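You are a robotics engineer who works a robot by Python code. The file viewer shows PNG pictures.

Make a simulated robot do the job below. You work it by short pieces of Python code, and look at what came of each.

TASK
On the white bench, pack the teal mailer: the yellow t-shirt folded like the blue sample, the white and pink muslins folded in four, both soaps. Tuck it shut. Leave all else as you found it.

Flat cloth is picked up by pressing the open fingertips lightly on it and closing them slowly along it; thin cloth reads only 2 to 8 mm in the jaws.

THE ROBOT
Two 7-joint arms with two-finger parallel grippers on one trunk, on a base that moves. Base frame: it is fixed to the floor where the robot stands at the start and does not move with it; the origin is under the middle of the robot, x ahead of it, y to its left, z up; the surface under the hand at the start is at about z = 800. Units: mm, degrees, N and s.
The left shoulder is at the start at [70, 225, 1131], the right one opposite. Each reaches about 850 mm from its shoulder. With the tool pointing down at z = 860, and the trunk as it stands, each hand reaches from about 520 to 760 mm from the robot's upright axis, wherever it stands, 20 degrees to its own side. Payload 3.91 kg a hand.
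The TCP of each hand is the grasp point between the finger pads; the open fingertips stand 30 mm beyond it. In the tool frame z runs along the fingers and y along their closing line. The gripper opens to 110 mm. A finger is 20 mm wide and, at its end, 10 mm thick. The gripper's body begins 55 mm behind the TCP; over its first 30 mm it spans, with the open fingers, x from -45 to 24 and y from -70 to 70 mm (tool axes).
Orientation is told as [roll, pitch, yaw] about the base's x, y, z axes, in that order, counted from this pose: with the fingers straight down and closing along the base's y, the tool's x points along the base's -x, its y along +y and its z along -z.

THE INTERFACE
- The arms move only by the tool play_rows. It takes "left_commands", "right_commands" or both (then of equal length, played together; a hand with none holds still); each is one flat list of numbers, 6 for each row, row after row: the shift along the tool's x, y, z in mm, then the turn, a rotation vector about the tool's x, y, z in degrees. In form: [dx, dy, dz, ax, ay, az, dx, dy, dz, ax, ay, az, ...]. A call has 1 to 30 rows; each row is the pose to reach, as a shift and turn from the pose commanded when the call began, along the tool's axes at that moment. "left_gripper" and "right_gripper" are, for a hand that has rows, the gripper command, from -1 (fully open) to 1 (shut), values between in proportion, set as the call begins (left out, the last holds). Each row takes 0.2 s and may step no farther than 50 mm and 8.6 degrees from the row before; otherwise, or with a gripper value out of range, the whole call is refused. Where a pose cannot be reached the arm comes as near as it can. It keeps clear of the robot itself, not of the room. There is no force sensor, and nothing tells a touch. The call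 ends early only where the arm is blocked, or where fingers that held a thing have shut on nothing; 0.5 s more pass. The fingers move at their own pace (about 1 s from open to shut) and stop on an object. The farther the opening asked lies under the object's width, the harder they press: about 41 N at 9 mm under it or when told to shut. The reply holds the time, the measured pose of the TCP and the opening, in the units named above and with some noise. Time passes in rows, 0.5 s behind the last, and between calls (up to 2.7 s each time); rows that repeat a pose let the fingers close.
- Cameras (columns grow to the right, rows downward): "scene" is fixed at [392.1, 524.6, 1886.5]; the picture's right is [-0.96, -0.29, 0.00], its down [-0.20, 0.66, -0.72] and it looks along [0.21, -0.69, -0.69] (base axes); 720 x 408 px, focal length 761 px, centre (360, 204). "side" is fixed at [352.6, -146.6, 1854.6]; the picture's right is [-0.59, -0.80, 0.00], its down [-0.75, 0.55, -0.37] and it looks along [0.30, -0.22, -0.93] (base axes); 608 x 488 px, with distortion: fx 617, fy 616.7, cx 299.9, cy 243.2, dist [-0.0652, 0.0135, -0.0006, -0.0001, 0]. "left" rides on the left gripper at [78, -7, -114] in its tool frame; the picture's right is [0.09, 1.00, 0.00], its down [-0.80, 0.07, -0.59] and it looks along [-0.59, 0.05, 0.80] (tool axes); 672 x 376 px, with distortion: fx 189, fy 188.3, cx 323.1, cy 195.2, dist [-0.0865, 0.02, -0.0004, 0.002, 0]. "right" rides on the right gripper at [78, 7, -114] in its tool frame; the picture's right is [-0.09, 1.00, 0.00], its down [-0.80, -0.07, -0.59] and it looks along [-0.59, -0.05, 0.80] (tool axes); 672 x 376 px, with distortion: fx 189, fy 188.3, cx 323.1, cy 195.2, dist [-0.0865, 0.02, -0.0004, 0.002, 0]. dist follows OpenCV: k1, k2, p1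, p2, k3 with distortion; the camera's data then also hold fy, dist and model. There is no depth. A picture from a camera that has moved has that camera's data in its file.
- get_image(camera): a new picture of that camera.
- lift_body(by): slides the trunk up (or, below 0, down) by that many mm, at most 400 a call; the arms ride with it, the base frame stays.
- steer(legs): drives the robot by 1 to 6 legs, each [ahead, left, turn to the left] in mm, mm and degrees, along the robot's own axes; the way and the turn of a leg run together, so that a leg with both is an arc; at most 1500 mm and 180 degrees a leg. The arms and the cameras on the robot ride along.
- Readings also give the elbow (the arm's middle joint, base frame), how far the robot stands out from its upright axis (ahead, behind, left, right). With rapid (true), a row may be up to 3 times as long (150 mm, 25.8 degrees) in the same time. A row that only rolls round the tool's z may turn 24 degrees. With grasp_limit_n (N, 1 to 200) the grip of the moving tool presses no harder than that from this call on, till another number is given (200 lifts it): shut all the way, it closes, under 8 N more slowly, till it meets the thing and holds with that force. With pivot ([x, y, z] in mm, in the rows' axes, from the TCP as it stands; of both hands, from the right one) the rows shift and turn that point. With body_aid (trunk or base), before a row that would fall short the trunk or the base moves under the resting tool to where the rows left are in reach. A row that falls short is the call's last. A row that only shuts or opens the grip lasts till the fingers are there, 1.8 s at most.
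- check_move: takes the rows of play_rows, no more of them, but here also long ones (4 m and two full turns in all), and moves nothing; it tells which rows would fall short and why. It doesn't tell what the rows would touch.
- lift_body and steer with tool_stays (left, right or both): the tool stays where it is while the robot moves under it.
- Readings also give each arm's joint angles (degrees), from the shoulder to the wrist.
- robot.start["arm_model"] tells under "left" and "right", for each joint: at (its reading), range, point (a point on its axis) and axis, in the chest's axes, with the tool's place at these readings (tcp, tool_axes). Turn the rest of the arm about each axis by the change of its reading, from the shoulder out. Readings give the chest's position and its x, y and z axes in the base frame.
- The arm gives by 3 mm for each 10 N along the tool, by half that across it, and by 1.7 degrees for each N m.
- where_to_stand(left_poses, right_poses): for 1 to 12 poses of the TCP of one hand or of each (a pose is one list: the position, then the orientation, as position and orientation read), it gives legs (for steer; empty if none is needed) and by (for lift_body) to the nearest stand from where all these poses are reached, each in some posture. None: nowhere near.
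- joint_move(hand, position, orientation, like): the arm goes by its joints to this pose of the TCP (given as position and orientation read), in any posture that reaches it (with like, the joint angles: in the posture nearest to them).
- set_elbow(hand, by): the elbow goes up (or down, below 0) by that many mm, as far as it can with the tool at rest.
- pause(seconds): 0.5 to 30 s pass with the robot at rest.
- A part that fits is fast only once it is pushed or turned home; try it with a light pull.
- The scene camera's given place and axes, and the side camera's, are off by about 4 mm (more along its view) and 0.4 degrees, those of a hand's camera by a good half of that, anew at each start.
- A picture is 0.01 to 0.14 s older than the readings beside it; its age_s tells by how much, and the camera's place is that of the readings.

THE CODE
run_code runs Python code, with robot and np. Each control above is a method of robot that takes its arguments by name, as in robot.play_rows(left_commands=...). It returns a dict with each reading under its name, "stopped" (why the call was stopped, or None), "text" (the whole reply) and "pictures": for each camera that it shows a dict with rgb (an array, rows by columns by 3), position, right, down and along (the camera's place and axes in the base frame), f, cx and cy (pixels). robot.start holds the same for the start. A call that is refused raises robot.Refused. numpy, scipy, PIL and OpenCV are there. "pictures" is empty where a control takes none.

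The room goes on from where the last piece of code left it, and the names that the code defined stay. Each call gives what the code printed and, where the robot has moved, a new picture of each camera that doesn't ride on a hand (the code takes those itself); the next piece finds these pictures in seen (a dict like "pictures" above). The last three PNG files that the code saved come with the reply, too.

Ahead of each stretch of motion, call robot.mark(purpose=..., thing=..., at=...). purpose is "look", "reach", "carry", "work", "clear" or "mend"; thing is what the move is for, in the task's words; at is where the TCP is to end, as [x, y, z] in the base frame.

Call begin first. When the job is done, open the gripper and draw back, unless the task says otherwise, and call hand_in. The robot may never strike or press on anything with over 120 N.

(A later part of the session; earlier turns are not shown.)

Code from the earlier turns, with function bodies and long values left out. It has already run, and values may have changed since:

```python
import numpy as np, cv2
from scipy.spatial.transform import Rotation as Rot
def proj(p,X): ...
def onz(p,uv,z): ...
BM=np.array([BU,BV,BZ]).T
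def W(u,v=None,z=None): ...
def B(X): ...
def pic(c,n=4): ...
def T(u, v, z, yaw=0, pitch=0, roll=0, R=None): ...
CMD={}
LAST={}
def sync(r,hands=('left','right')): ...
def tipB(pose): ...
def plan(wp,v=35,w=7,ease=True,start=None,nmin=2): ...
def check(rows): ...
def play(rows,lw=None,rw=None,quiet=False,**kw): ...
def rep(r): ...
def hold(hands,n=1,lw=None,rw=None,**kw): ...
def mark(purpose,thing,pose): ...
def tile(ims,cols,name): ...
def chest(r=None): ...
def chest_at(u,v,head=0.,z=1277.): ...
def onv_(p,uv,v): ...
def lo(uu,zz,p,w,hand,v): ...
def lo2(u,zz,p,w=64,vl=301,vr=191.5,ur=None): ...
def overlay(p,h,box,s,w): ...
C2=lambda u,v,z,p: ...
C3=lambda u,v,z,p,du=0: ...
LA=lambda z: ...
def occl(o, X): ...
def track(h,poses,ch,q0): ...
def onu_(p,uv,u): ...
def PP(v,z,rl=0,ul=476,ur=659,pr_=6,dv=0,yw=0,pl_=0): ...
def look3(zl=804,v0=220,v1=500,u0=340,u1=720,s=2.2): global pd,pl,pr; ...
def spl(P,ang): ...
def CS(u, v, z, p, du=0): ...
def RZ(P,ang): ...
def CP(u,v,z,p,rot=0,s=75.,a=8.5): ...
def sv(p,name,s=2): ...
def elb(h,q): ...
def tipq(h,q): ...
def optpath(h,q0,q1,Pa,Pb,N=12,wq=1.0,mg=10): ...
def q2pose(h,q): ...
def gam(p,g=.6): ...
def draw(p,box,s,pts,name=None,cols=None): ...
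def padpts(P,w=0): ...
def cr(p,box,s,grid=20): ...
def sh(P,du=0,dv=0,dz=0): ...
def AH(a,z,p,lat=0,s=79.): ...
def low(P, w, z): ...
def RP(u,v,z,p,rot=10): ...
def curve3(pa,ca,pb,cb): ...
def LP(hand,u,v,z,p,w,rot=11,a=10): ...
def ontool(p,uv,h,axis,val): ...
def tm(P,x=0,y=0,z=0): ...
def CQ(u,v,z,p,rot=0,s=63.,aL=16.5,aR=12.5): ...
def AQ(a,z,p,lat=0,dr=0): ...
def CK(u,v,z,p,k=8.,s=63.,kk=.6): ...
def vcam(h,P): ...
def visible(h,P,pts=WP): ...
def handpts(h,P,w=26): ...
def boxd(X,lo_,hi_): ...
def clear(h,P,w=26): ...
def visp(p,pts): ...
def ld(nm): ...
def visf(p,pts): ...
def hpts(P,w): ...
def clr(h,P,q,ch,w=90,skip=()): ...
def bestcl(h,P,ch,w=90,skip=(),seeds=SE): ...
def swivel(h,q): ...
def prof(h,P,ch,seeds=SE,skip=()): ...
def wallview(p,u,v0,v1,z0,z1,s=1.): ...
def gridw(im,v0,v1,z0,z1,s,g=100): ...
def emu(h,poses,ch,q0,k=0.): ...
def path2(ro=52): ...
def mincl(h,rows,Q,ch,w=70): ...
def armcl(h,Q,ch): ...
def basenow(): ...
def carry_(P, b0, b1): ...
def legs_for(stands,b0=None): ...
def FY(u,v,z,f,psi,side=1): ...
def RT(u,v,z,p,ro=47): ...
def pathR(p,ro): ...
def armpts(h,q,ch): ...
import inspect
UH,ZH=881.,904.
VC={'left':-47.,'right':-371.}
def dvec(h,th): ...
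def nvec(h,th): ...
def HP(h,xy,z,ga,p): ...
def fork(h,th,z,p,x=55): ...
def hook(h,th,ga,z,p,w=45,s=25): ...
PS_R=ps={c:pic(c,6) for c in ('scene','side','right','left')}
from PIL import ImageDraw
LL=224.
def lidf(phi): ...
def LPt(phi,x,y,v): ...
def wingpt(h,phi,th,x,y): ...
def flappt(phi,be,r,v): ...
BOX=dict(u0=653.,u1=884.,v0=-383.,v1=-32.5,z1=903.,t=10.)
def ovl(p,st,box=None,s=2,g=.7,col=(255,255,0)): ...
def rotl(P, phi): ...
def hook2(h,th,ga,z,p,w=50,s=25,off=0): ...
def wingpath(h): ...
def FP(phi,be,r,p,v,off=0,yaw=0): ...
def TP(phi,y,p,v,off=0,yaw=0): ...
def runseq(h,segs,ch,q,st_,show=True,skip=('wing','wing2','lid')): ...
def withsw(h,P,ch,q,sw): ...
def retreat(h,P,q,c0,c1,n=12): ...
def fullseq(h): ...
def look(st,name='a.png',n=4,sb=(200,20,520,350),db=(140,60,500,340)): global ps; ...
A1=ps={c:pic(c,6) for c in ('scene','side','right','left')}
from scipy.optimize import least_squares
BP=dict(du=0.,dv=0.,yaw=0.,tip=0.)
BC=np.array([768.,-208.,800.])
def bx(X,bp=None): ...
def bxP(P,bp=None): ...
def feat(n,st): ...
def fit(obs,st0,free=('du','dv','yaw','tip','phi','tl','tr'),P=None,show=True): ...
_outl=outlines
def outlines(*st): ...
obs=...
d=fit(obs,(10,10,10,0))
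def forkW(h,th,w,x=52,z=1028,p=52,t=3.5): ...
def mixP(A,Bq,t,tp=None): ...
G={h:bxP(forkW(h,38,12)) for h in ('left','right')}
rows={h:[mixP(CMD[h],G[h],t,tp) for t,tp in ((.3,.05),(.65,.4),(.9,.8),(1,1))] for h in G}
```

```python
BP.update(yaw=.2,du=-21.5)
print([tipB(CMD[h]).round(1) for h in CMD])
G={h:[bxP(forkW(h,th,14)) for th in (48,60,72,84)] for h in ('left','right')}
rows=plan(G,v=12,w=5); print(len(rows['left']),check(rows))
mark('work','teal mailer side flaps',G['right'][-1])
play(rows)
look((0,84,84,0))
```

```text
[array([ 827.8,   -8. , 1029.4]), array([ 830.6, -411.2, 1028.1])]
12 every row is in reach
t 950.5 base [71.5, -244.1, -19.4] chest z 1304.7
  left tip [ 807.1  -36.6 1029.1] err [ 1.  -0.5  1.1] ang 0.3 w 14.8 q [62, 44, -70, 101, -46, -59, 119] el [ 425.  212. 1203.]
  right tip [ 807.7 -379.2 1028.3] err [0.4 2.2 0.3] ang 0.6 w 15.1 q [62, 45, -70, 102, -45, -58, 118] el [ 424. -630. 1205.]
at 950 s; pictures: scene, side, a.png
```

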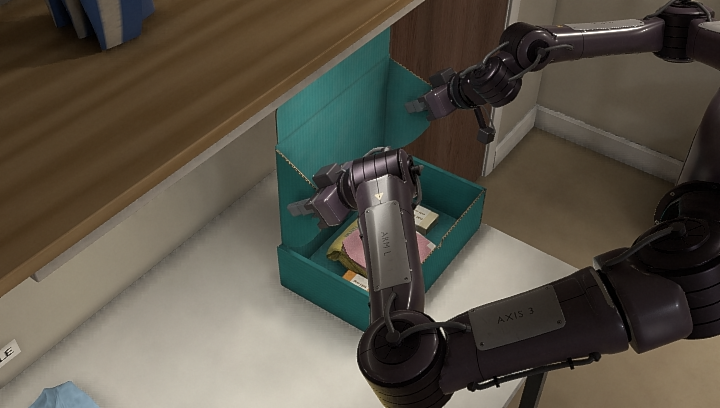

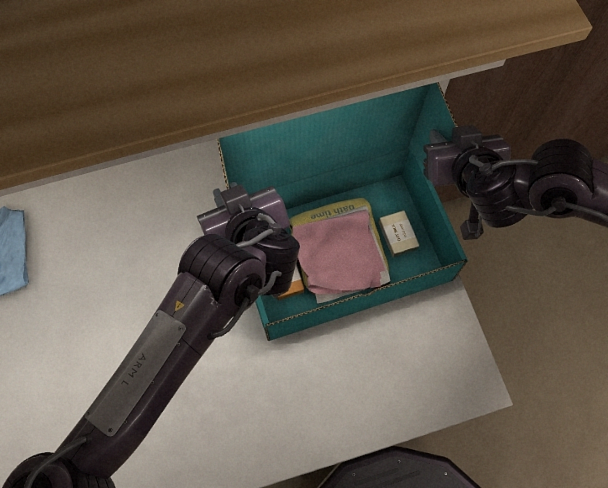

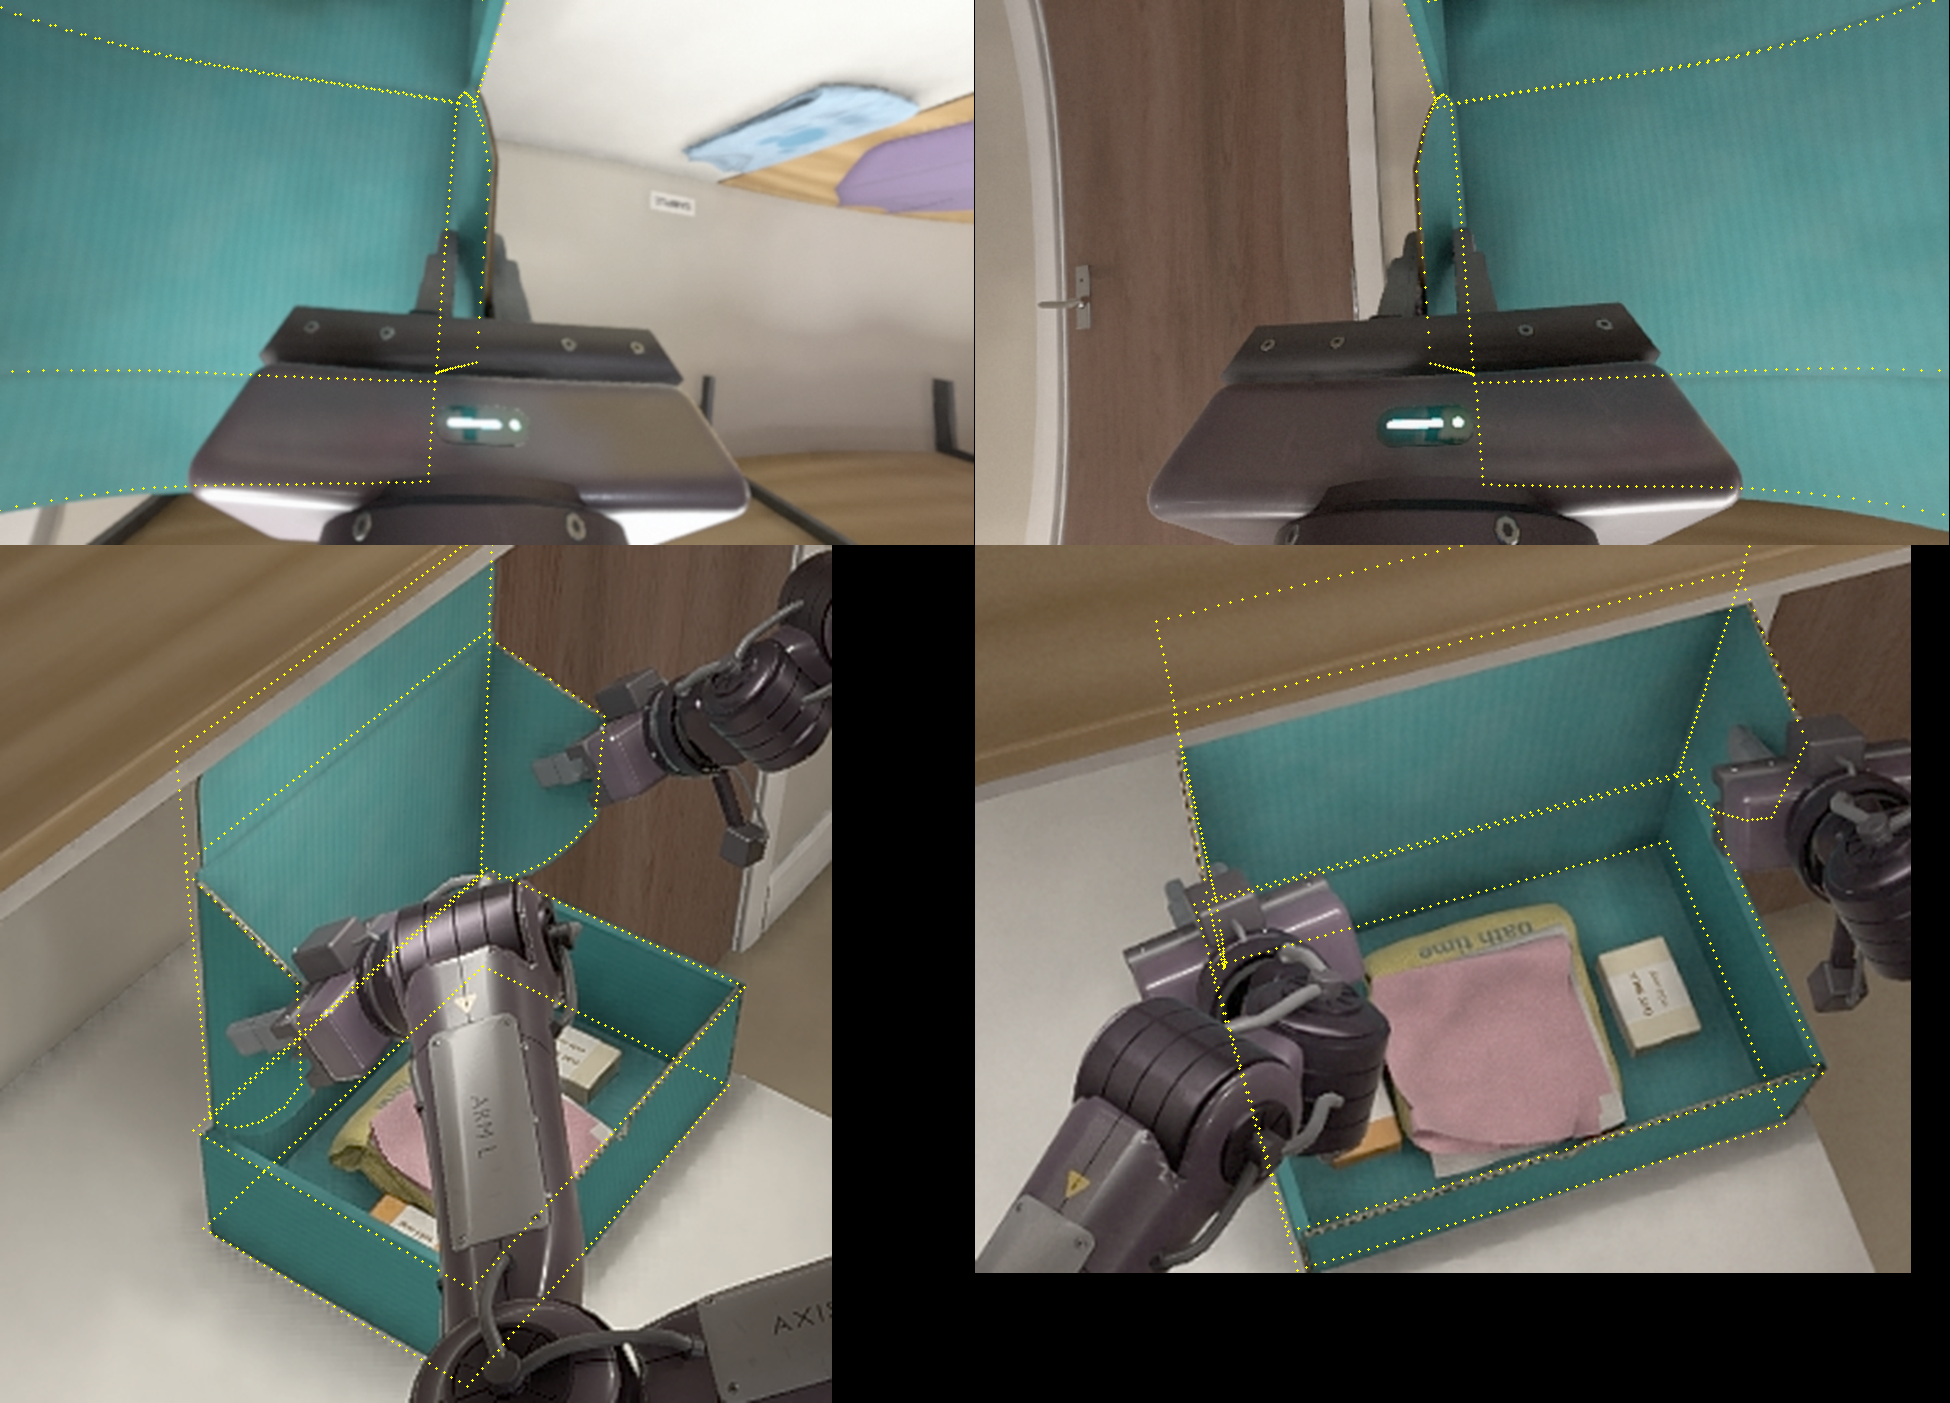

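```python
A2=ps={c:pic(c,6) for c in ('scene','side','right','left')}
tile([cr(gam(ps['scene'],.7),(250,20,500,345),3.8),cr(gam(ps['side'],.7),(190,70,490,345),3.2)],2,'a.png')
tile([cr(gam(ps['left'],.6),(280,0,400,170),7),cr(gam(ps['right'],.6),(260,0,380,170),7)],2,'b.png')
```

```text
at 950 s; pictures: a.png, b.png
```

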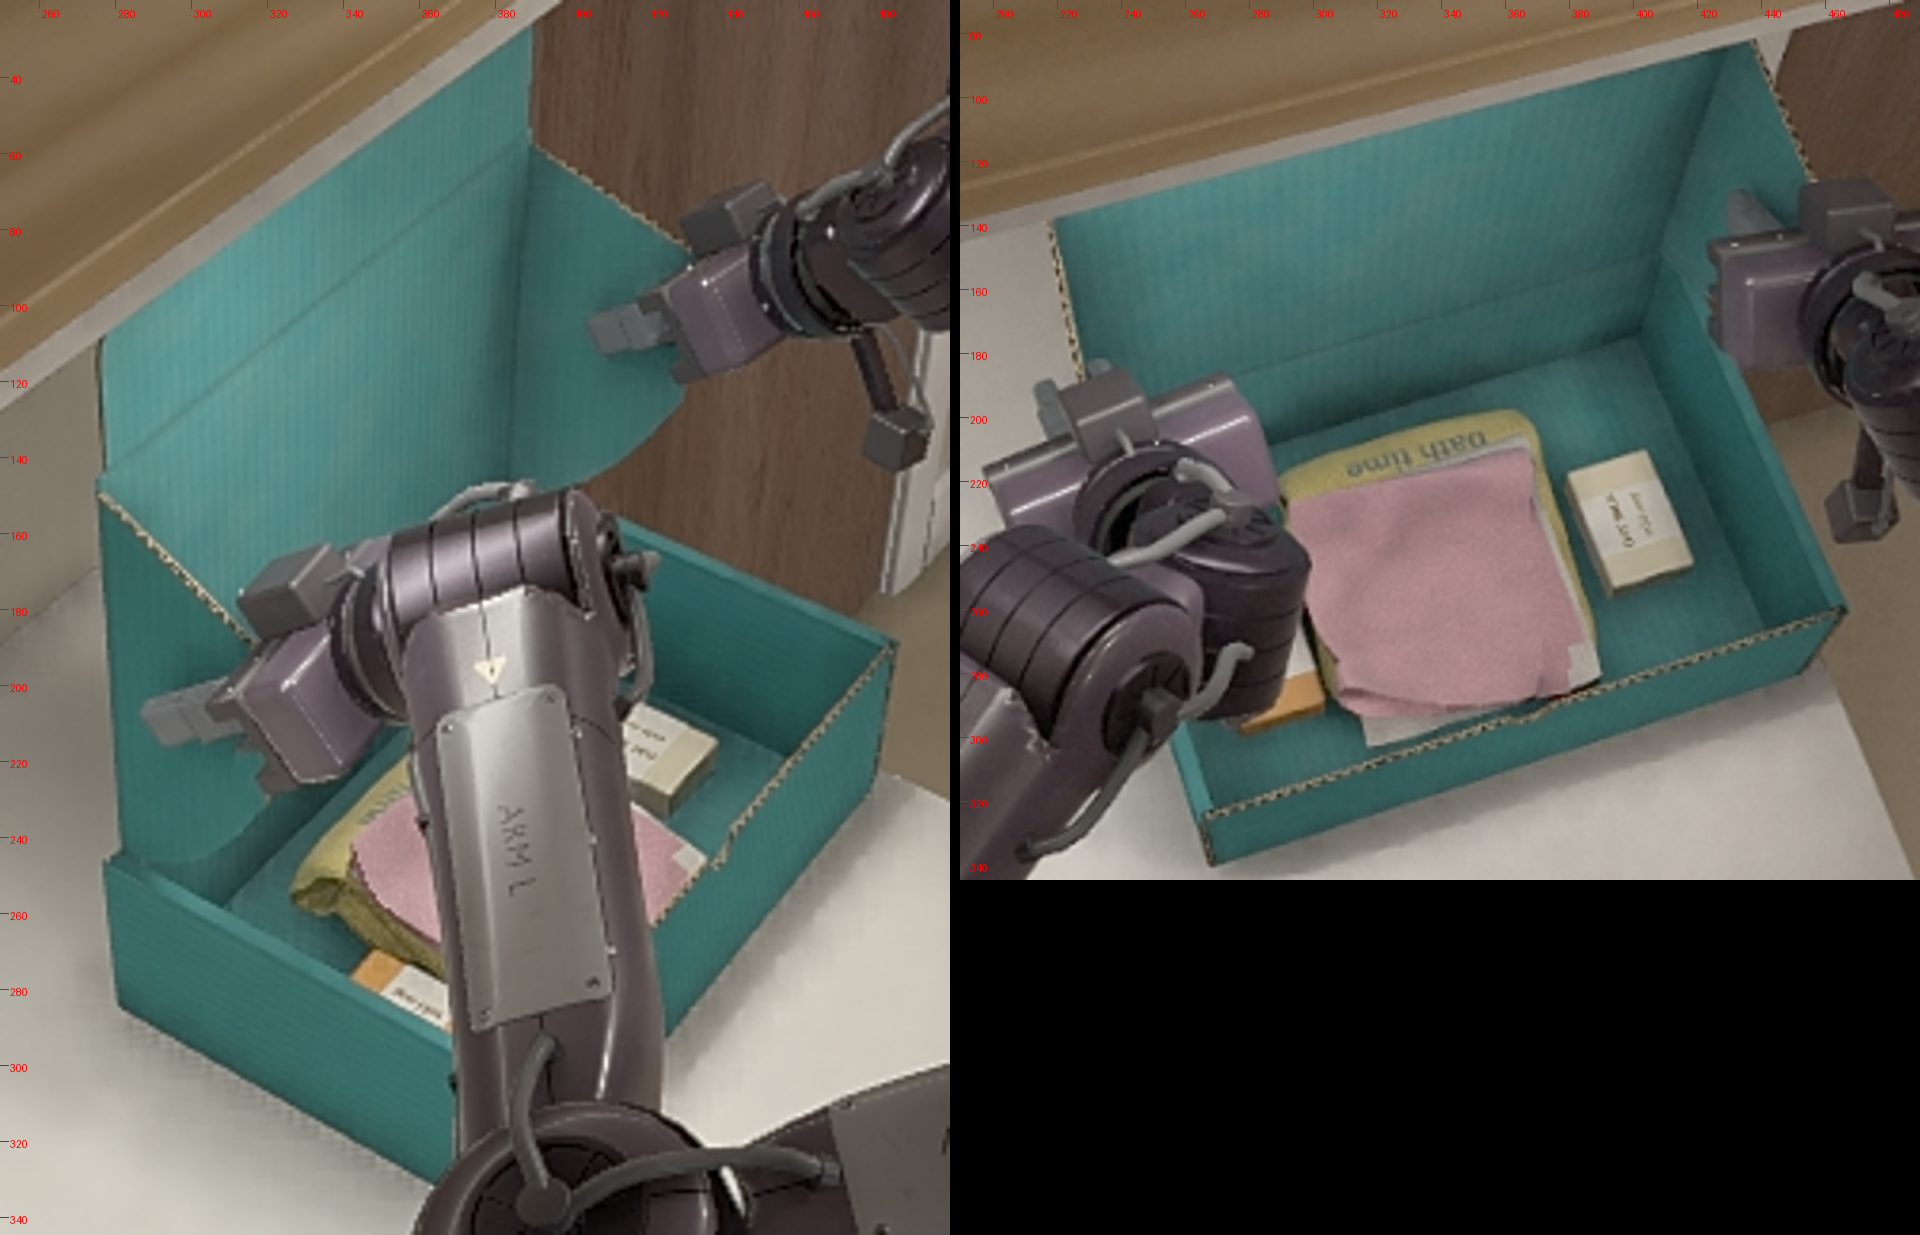

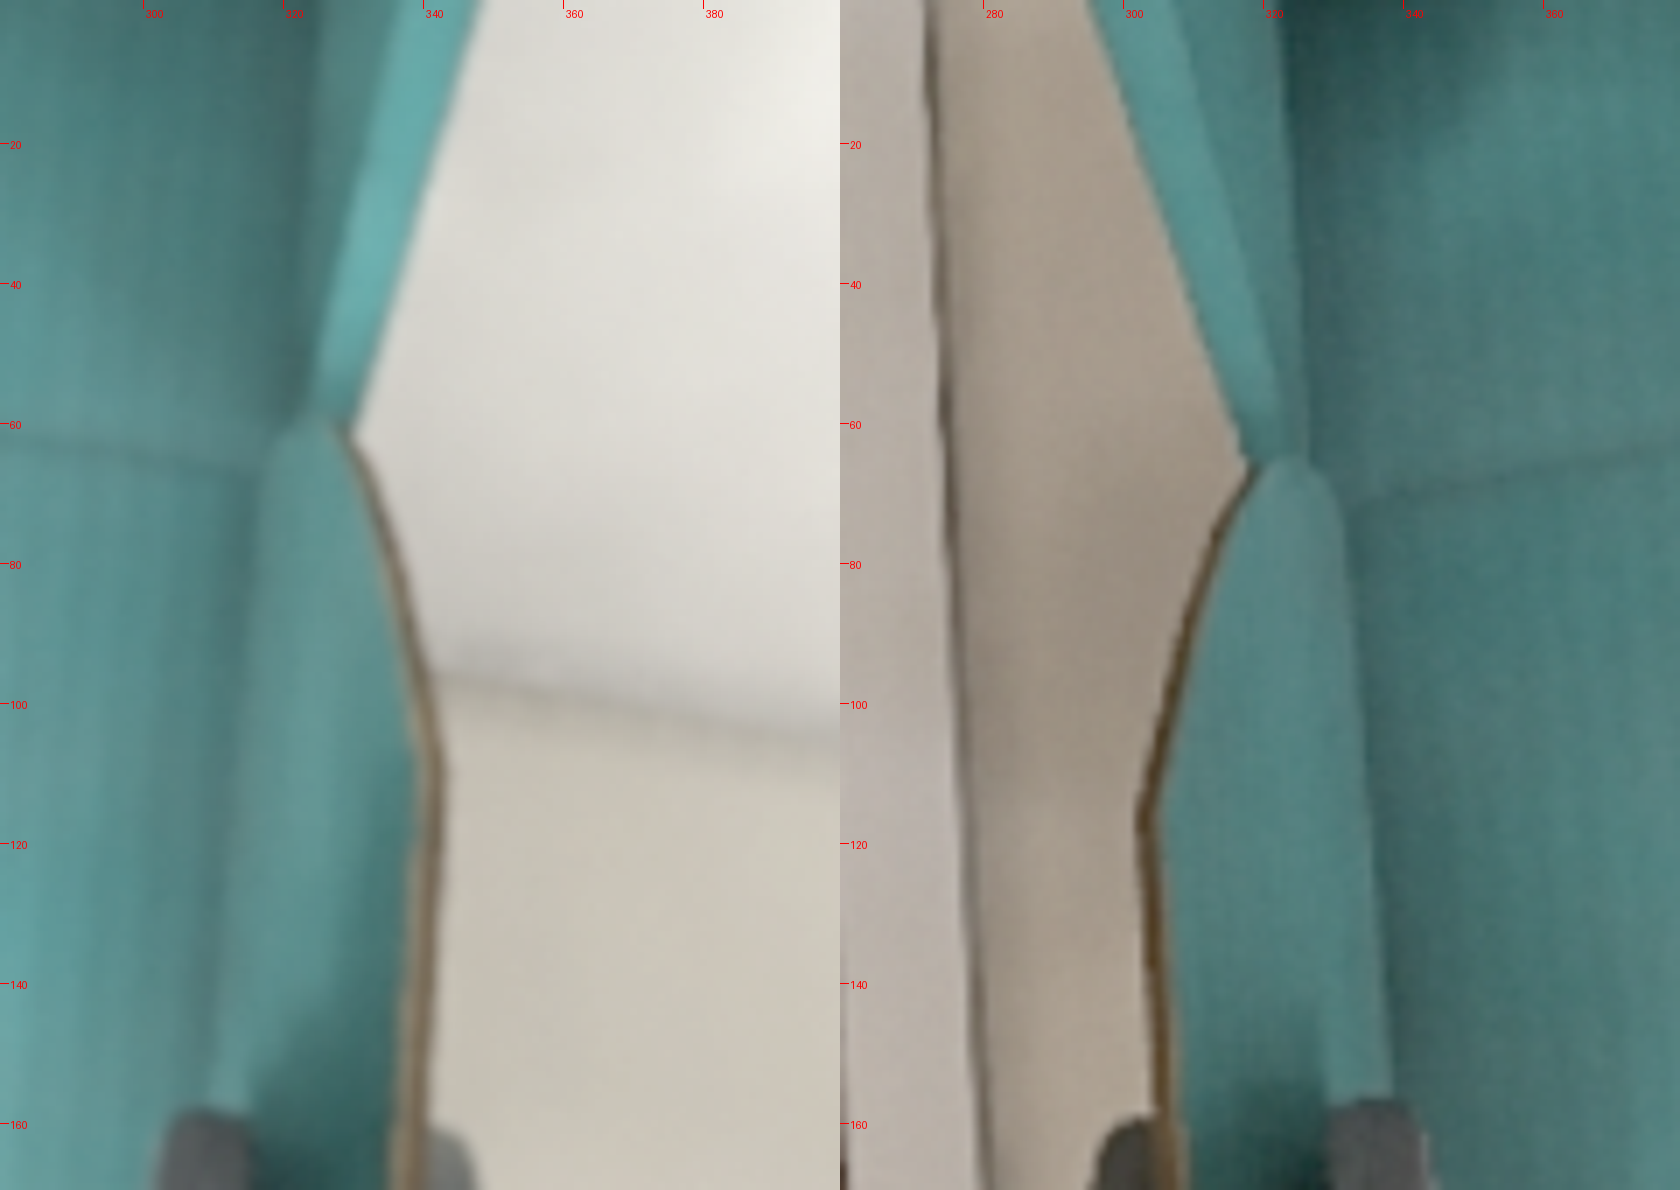

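```python
def cp(X,Y,box,s,off=0): return ((X-off)/s+box[0]-.5,Y/s+box[1]-.5)
bl=(280,0); br=(260,0)
for n,(X,Y) in (('L wall in',(405,5)),('L wall out',(485,5)),('L wall in',(322,350)),('L wall out',(377,350))):
    print(n,B(onz(ps['left'],cp(X,Y,bl,7),903)).round(1))
for n,(X,Y) in (('R wall in',(1160,5)),('R wall out',(1087,5)),('R wall in',(1262,350)),('R wall out',(1208,350))):
    print(n,B(onz(ps['right'],cp(X,Y,br,7,840),903)).round(1))
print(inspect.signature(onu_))
for n,c,uv,u in (('L wing edge','left',cp(433,790,bl,7),766),('L wing edge','left',cp(412,1120,bl,7),765),('R wing edge','right',cp(1148,820,br,7,840),766),('R wing edge','right',cp(1162,1120,br,7,840),765),('L crease','left',cp(262,470,bl,7),857),('L crease','left',cp(210,1080,bl,7),855),('R crease','right',cp(1343,512,br,7,840),857),('R crease','right',cp(1393,1080,br,7,840),855)):
    print(n,np.round(onu_(ps[c],uv,u),1))
sc=lambda X,Y:cp(X,Y,(250,20),3.8); sd=lambda X,Y:cp(X,Y,(190,70),3.2,960)
obs=[('scene','FRt',sc(897,645)),('scene','BLt',sc(104,864)),('scene','BLb',sc(119,1006)),('scene','WLr',sc(100,494)),('scene','WRr',sc(533,145)),('scene','FRb',sc(876,792)),
('side','FRt',sd(1846,608)),('side','FLt',sd(1200,818)),('side','FLb',sd(1211,866)),('side','FRb',sd(1803,672)),('left','WLo',cp(433,790,bl,7)),('right','WRo',cp(1148,820,br,7,840)),('right','BRt',cp(1243,455,br,7,840))]
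d=fit(obs,(0,84,84,0),free=('du','dv','yaw','phi','tl','tr'))
```

```text
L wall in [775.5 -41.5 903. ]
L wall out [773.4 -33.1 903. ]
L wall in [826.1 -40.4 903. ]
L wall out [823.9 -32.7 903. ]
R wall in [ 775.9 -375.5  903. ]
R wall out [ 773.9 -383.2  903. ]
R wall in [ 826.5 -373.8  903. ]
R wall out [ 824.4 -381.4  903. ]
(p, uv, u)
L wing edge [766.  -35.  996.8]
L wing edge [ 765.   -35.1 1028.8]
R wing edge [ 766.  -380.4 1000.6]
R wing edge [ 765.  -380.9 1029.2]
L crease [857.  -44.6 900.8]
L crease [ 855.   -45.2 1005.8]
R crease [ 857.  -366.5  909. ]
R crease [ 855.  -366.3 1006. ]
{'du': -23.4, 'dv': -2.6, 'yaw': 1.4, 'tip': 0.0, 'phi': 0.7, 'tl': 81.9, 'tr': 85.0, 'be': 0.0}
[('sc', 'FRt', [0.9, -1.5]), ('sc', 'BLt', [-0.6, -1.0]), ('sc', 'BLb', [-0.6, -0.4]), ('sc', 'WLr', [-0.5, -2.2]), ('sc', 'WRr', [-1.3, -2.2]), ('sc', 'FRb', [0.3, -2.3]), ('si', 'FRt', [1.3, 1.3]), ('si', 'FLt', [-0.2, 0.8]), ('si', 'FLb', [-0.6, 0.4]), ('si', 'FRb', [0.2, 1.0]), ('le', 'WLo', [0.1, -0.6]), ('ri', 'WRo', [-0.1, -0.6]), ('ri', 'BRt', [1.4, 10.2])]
at 950 s; pictures: none, as the robot has not moved
```

```python
VC.update(left=-45.5,right=-370.); BP.update(du=-23.4,dv=-1.3,yaw=1.4,tip=0.); FL=81.
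def PIN(h,phi=0,th=95,x=52,z=1028,p=52): return bxP(rotl(fork(h,th,z,p,x),phi))
for h in VC: print(h,tipB(CMD[h]).round(1),tipB(PIN(h)).round(1))
def touch(X,n,R,off=0,w=0):
    # fingertips (gap w) with rotation R (base) just touching the plane through X (bench) with outer normal n
    Rb=BM.T@R; cs=np.array([[x,y,0] for x in (-10,10) for y in (-w/2-8,w/2+8)],float)@Rb.T
    return T(*(X+n*(1.7+off-(cs@n).min())),R=R)
def FP(phi,be,r,p,v,off=0,yaw=0,w=0):
    psi=np.radians(phi+be); n=np.array([np.cos(psi),0,np.sin(psi)])
    return bxP(touch(flappt(phi,be,r,v),n,T(0,0,0,R=Rot.from_rotvec([0,0,np.radians(yaw)]).as_matrix()@T(0,0,0,pitch=p)[1])[1],off,w))
def TPR(phi,y,v,R,off=0,w=0):
    a=np.radians(phi); return bxP(touch(LPt(phi,0,y,v),np.array([np.cos(a),0,np.sin(a)]),R,off,w))
def RY(yaw,p): return Rot.from_rotvec([0,0,np.radians(yaw)]).as_matrix()@T(0,0,0,pitch=p)[1]
def late(h,phi0=37):
    S=[[PIN(h,f) for f in np.linspace(0,phi0,5)[1:]]]; e=S[0][-1]
    if h=='right':
        S+= [[tm(e,0,0,-60),T(625,-350,1080,R=RY(12,72)),T(640,-260,1170,R=RY(28,58)),FP(phi0,0,62,52,-200,off=10,yaw=30)],[FP(phi0,b,60,52+b*.1,-200,yaw=30) for b in (0,25,50,70,88)],[FP(f,b,60,p,-200,yaw=30) for f,b,p in ((50,98,63),(62,108,65),(72,110,66))]]
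    else:
        Rt=RY(-55,38)
        S+= [[tm(e,0,0,-60),T(670,10,1030,R=RY(-25,66)),T(745,-30,1090,R=RY(-50,44)),TPR(phi0,165,-125,Rt)],[TPR(f,165,-125,Rt) for f in (55,72,90)]]
    return S
for ub in (60,40,15):
    print('stand',ub)
    for h in ('left','right'):
        q=runseq(h,[[PIN(h)]],chest(),np.array(LAST['r'][h+'_joint angles']),CMD[h],show=False)
        q,e=retreat(h,PIN(h),q,(149,-206,-19.4,1305),(ub,-206,-19.4,1305)); print(' start',q.round(),round(swivel(h,q)),round(e,1))
        runseq(h,late(h),chest_at(ub,-206,-19.4,1305),q,PIN(h),skip=('wing','wing2','lid','box'))
def circ(p,u,v,s=1.4):
    im=sv(gam(p,.7),None,s); d=ImageDraw.Draw(im)
    for a in np.linspace(0,6.28,90):
        X=W(u+270*np.cos(a),v+270*np.sin(a),0); dd=X-np.array(p['position'])
        if dd@np.array(p['along'])>.3*np.linalg.norm(dd):
            q=np.array(proj(p,X)).ravel()*s; d.ellipse((q[0]-1.5,q[1]-1.5,q[0]+1.5,q[1]+1.5),fill=(255,0,0))
    return im
tile([circ(PS_R['left'],30,-206),circ(PS_R['right'],30,-206),circ(PS_R['scene'],30,-206,1.3),circ(PS_R['side'],30,-206,1.1)],2,'a.png')
```

```text
left [ 806.1  -36.2 1028. ] [ 801.9  -49.9 1028. ]
right [ 807.3 -381.4 1028. ] [ 809.6 -365.2 1028. ]
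stand 60
 start [ 68.  32. -74.  79. -38. -50. 108.] 75 0.1
  left 0 8 [738. -51. 972.] [73, 22, -139, 76, 62, -64, 86] err 0.2 marg 8 cam 141 sw 131 (118, 'bench-arm')
  left 1 20 [ 768. -126. 1044.] [109, 23, -136, 69, -16, 26, 105] err 7.7 marg 2 cam 125 sw 131 (40, 'shelf-arm')
  left 2 7 [ 691. -128.  912.] [98, 27, -139, 81, -7, 9, 101] err 0.2 marg 8 cam 154 sw 132 (58, 'shelf-arm')
 start [ 68.  34. -74.  78. -36. -46. 104.] 76 0.1
  right 0 8 [ 745. -367.  972.] [64, 29, -124, 76, 62, -50, 77] err 0.2 marg 22 cam 144 sw 117 (110, 'bench-arm')
  right 1 16 [ 704. -202. 1147.] [107, 34, -107, 100, -38, -17, 123] err 0.3 marg 3 cam 128 sw 105 (96, 'bench-arm')
  right 2 6 [ 668. -203. 1056.] [95, 38, -117, 109, -9, -34, 107] err 0.3 marg 30 cam 170 sw 109 (105, 'shelf-hand')
  right 3 7 [ 637. -204.  913.] [77, 30, -132, 96, 29, -36, 88] err 0.2 marg 15 cam 159 sw 120 (138, 'bench-arm')
stand 40
 start [ 69.  30. -75.  73. -36. -48. 106.] 76 0.2
  left 0 8 [738. -51. 972.] [71, 23, -133, 72, 57, -60, 88] err 0.1 marg 14 cam 145 sw 126 (119, 'bench-arm')
  left 1 20 [ 768. -126. 1044.] [107, 19, -137, 62, -14, 30, 106] err 0.3 marg 2 cam 128 sw 134 (44, 'shelf-arm')
  left 2 7 [ 691. -128.  912.] [97, 24, -140, 76, -6, 13, 102] err 0.2 marg 7 cam 150 sw 134 (62, 'shelf-arm')
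 start [ 69.  31. -75.  72. -35. -44. 102.] 76 0.2
  right 0 8 [ 745. -367.  972.] [64, 28, -121, 72, 57, -48, 80] err 0.1 marg 26 cam 147 sw 115 (114, 'bench-arm')
  right 1 16 [ 704. -202. 1147.] [103, 33, -103, 95, -39, -17, 118] err 0.2 marg 9 cam 132 sw 102 (97, 'shelf-hand')
  right 2 6 [ 668. -203. 1056.] [92, 38, -112, 105, -11, -32, 105] err 0.3 marg 35 cam 169 sw 105 (105, 'shelf-hand')
  right 3 7 [ 637. -204.  913.] [74, 31, -126, 93, 25, -32, 86] err 0.2 marg 21 cam 160 sw 115 (138, 'bench-arm')
stand 15
 start [ 71.  26. -75.  65. -34. -44. 103.] 76 0.0
  left 0 8 [738. -51. 972.] [68, 23, -127, 67, 51, -55, 89] err 0.1 marg 20 cam 149 sw 120 (119, 'bench-arm')
  left 1 20 [ 768. -126. 1044.] [103, 15, -136, 52, -15, 35, 105] err 0.3 marg 7 cam 135 sw 134 (48, 'shelf-arm')
  left 2 7 [ 691. -128.  912.] [95, 22, -138, 68, -8, 17, 101] err 0.1 marg 9 cam 148 sw 133 (65, 'shelf-arm')
 start [ 71.  27. -75.  64. -33. -40.  99.] 76 0.0
  right 0 8 [ 745. -367.  972.] [62, 27, -117, 66, 52, -45, 83] err 0.1 marg 30 cam 151 sw 112 (117, 'bench-arm')
  right 1 16 [ 704. -202. 1147.] [99, 31, -98, 89, -40, -15, 113] err 0.3 marg 17 cam 137 sw 98 (97, 'shelf-hand')
  right 2 6 [ 668. -203. 1056.] [87, 37, -107, 99, -13, -29, 101] err 0.2 marg 40 cam 169 sw 101 (105, 'shelf-hand')
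  right 3 7 [ 637. -204.  913.] [71, 31, -120, 88, 21, -29, 85] err 0.2 marg 27 cam 161 sw 110 (138, 'bench-arm')
at 950 s; pictures: a.png
```

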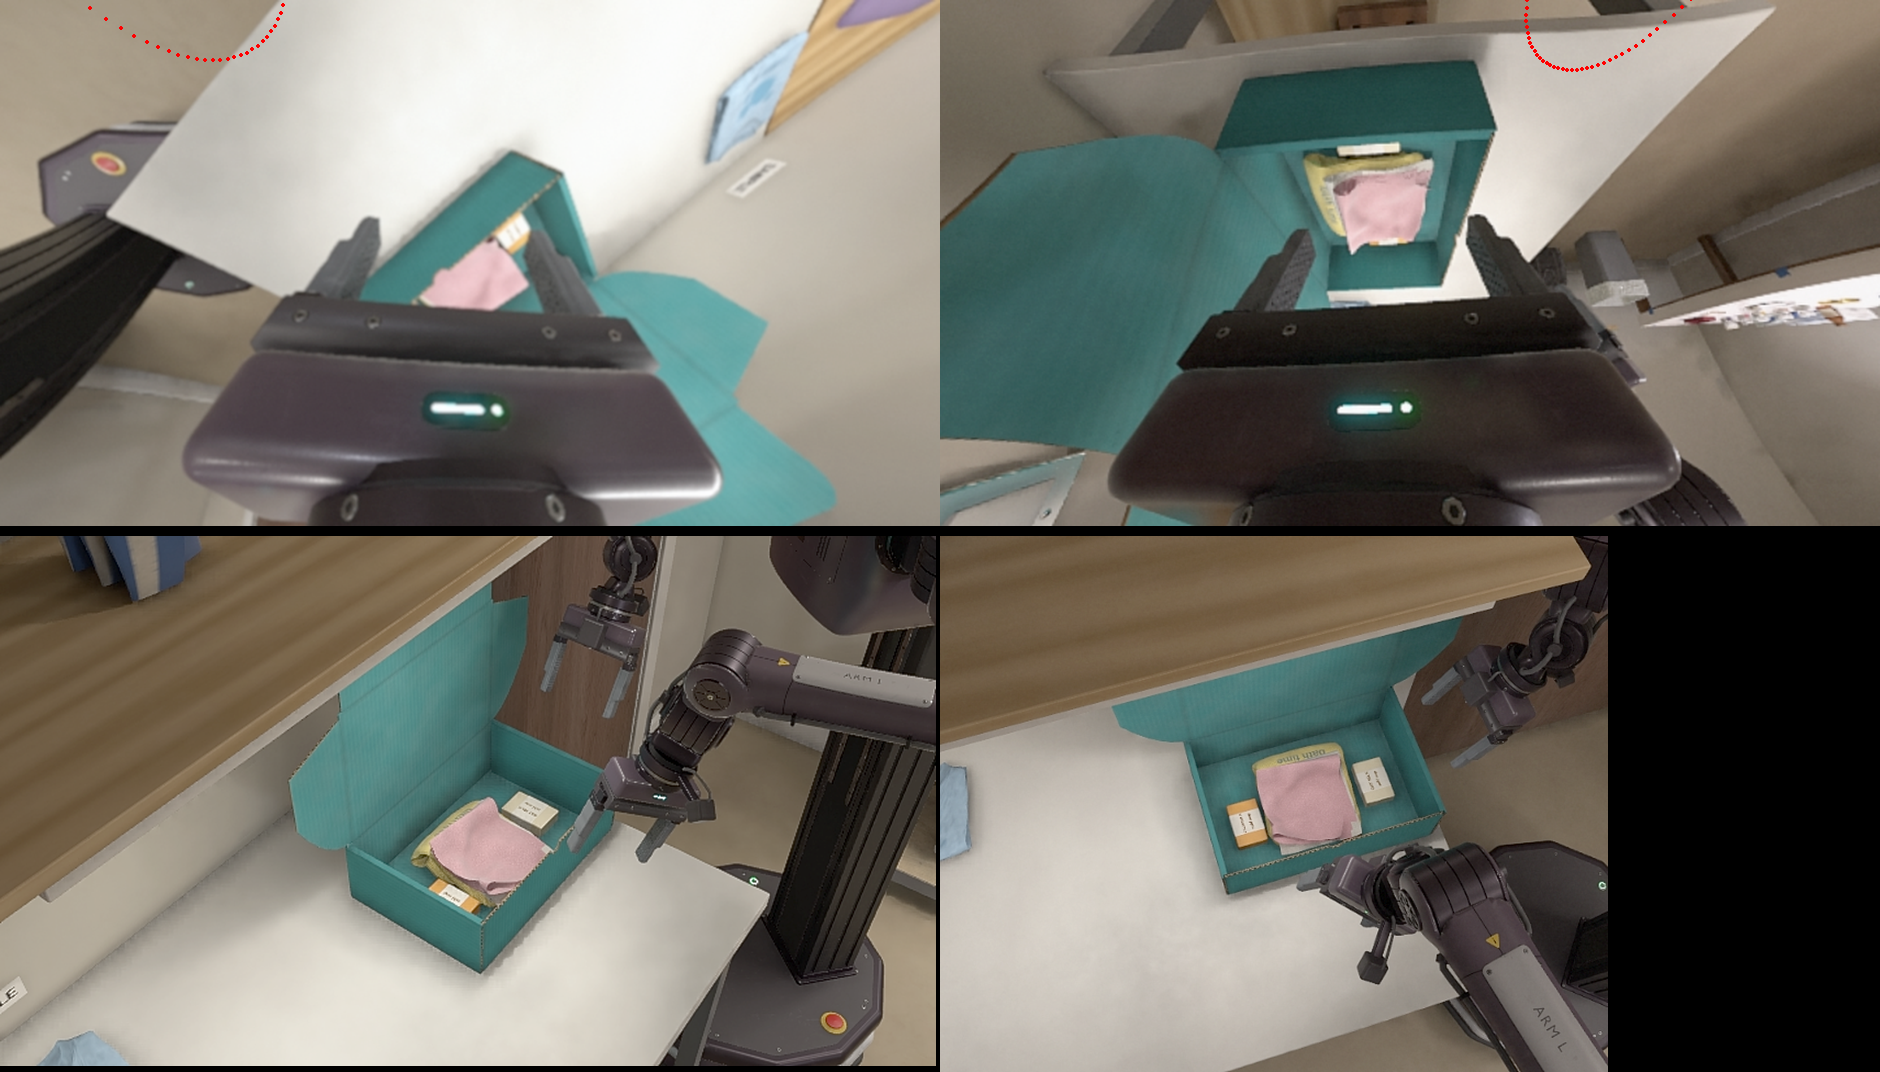

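```python
K={h:CMD[h] for h in CMD}
mark('work','teal mailer lid',CMD['right'])
r=robot.steer(legs=[[-138,0,0]],tool_stays='both'); sync(r); print(r['stopped'],np.round(basenow(),1)); rep(r)
print([(tipB(CMD[h])-tipB(K[h])).round(1) for h in CMD])
look((0,84,84,0))
```

```text
None [  10.8 -210.3    0.3]
t 953.7 base [-60.0, -201.9, -19.2] chest z 1305.8
  left tip [ 806.2  -36.7 1028.8] err [0. 0. 0.] ang 0.0 w 14.6 q [71, 27, -75, 65, -33, -44, 102] el [ 342.  137. 1221.]
  right tip [ 808.  -378.2 1028.1] err [0. 0. 0.] ang 0.0 w 14.6 q [71, 28, -75, 65, -34, -43, 102] el [ 345. -554. 1223.]
[array([ 0.1, -0.6,  0.8]), array([0.7, 3.2, 0.1])]
at 954 s; pictures: scene, side, a.png
```

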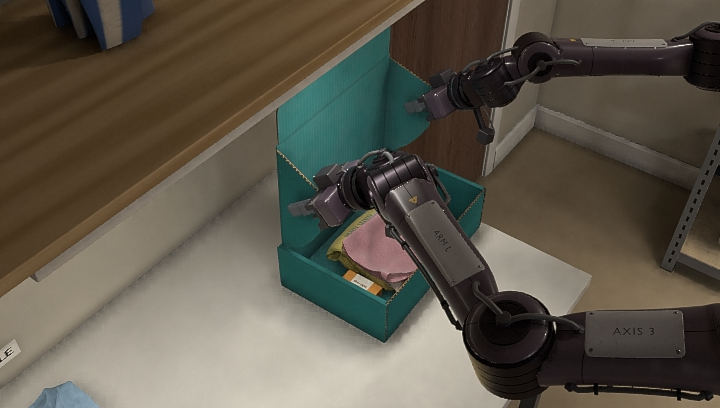

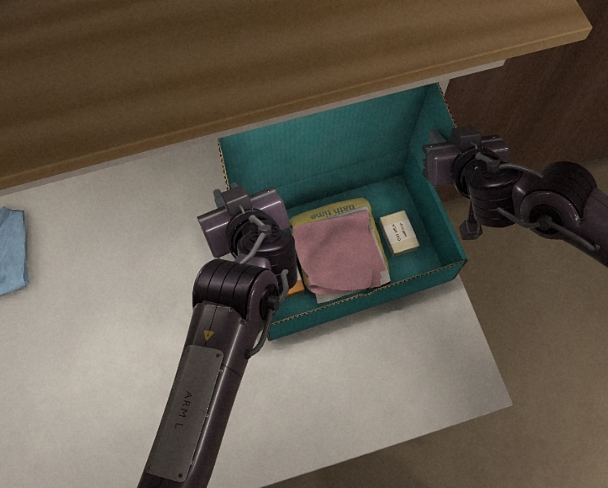

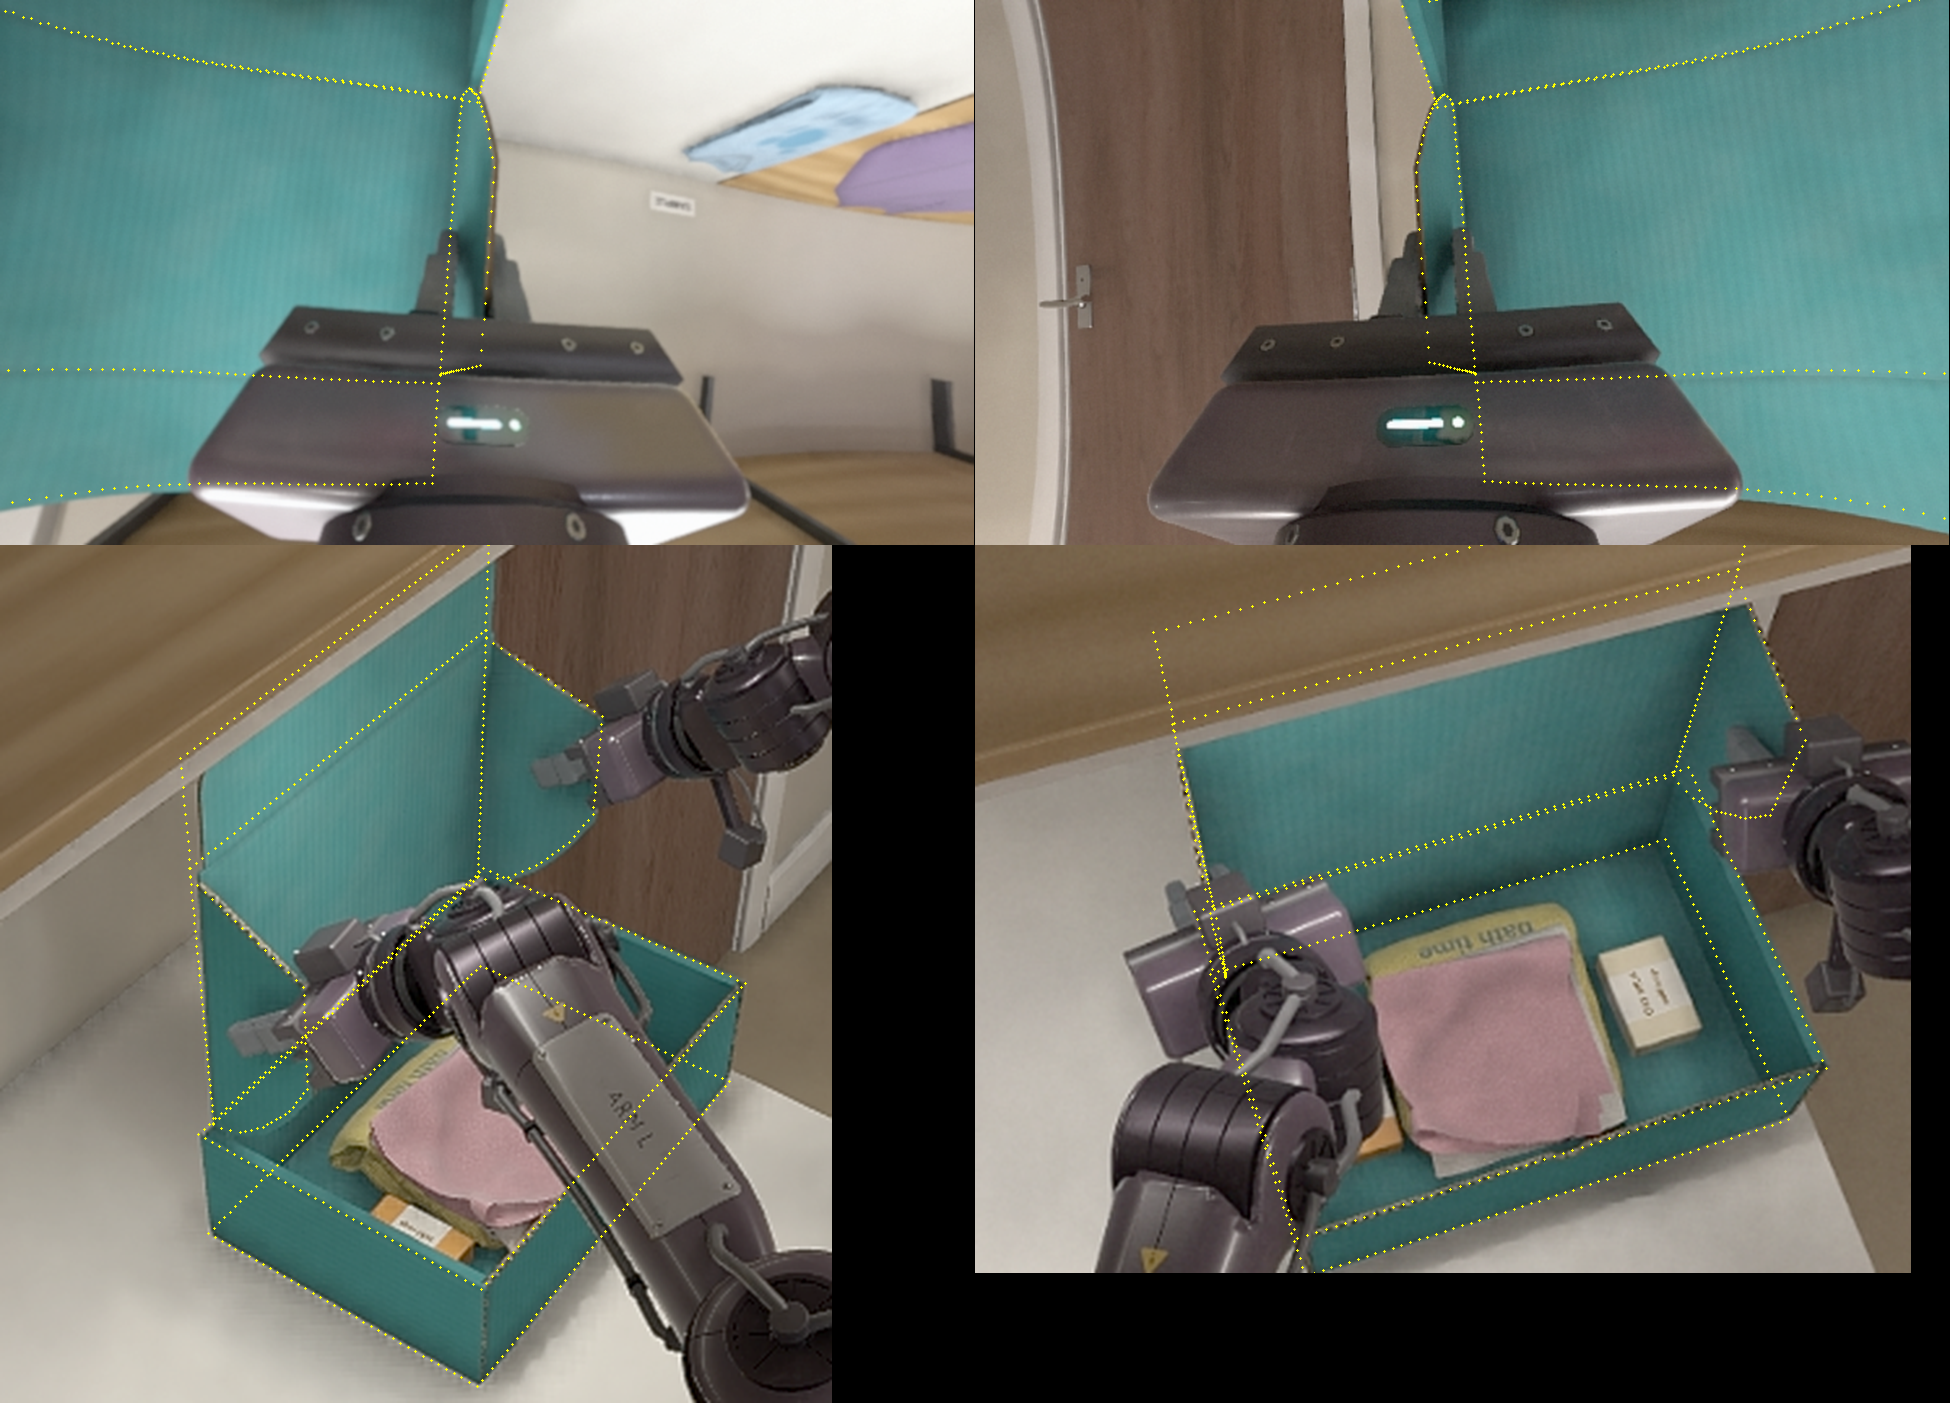

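```python
BP.update(yaw=1.15,du=-23.2)
XP={'left':48.,'right':51.}
def PN(h,phi): return PIN(h,phi,x=XP[h],z=1029.3)
for h in VC: print(h,tipB(CMD[h]).round(1),tipB(PN(h,.8)).round(1))
rows=plan({h:[PN(h,.8)] for h in VC},v=8,w=4); print(check(rows))
mark('work','teal mailer side flaps',PN('right',.8))
play(rows)
hold(['left','right'],1,lw=0,rw=0,grasp_limit_n=30)
look((.8,95,95,0))
```

```text
left [ 806.2  -36.7 1028.8] [ 805.   -49.7 1028.6]
right [ 808.  -378.2 1028.1] [ 808.4 -365.6 1028.6]
every row is in reach
STOPPED t: 954.9
left_position: [719.6, -310.2, 1046.5]
left_orientation: [-0.3, -52.6, -12.9]
left_gripper_width: 9.2
left_joint angles: [70.8, 26.1, -74.7, 65.1, -32.9, -44.5, 101.3]
left_elbow: [369.0, 11.0, 1219.0]
right_position: [618.6, -605.7, 1046.5]
right_orientation: [0.3, -52.6, -23.7]
right_gripper_width: 12.9
right_joint angles: [71.3, 27.7, -75.8, 65.5, -32.5, -41.5, 100.4]
right_elbow: [140.0, -637.0, 1223.0]
left joints allow a turn about the tool's z of: [330.0, -190.0]
right joints allow a turn about the tool's z of: [190.0, -330.0]
trunk travel left (down, up): [-801.0, 139.0]
robot x, y, heading: [-59.8, -202.0, -19.2]
stands out: [800.0, 260.0, 420.0, 420.0]
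chest position: [-51.9, -202.2, 1305.8]
chest axes: [[0.9444, -0.3288, -0.0055], [0.3288, 0.9444, 0.0001], [0.0052, -0.0019, 1.0]]
stopped in row 4 (left hand): the held thing left the tool; the commanded pose is now the measured one
t 956.2 base [-59.9, -202.0, -19.2] chest z 1305.8
  left tip [ 805.2  -50.5 1028.2] err [-0.3 -0.9 -0.1] ang 0.3 w 2.4 q [71, 26, -75, 65, -33, -44, 101] el [ 343.  134. 1219.]
  right tip [ 809.1 -365.2 1028.3] err [-0.   0.9  0. ] ang 0.4 w 2.6 q [71, 28, -76, 66, -32, -41, 100] el [ 345. -554. 1223.]
at 956 s; pictures: scene, side, a.png
```

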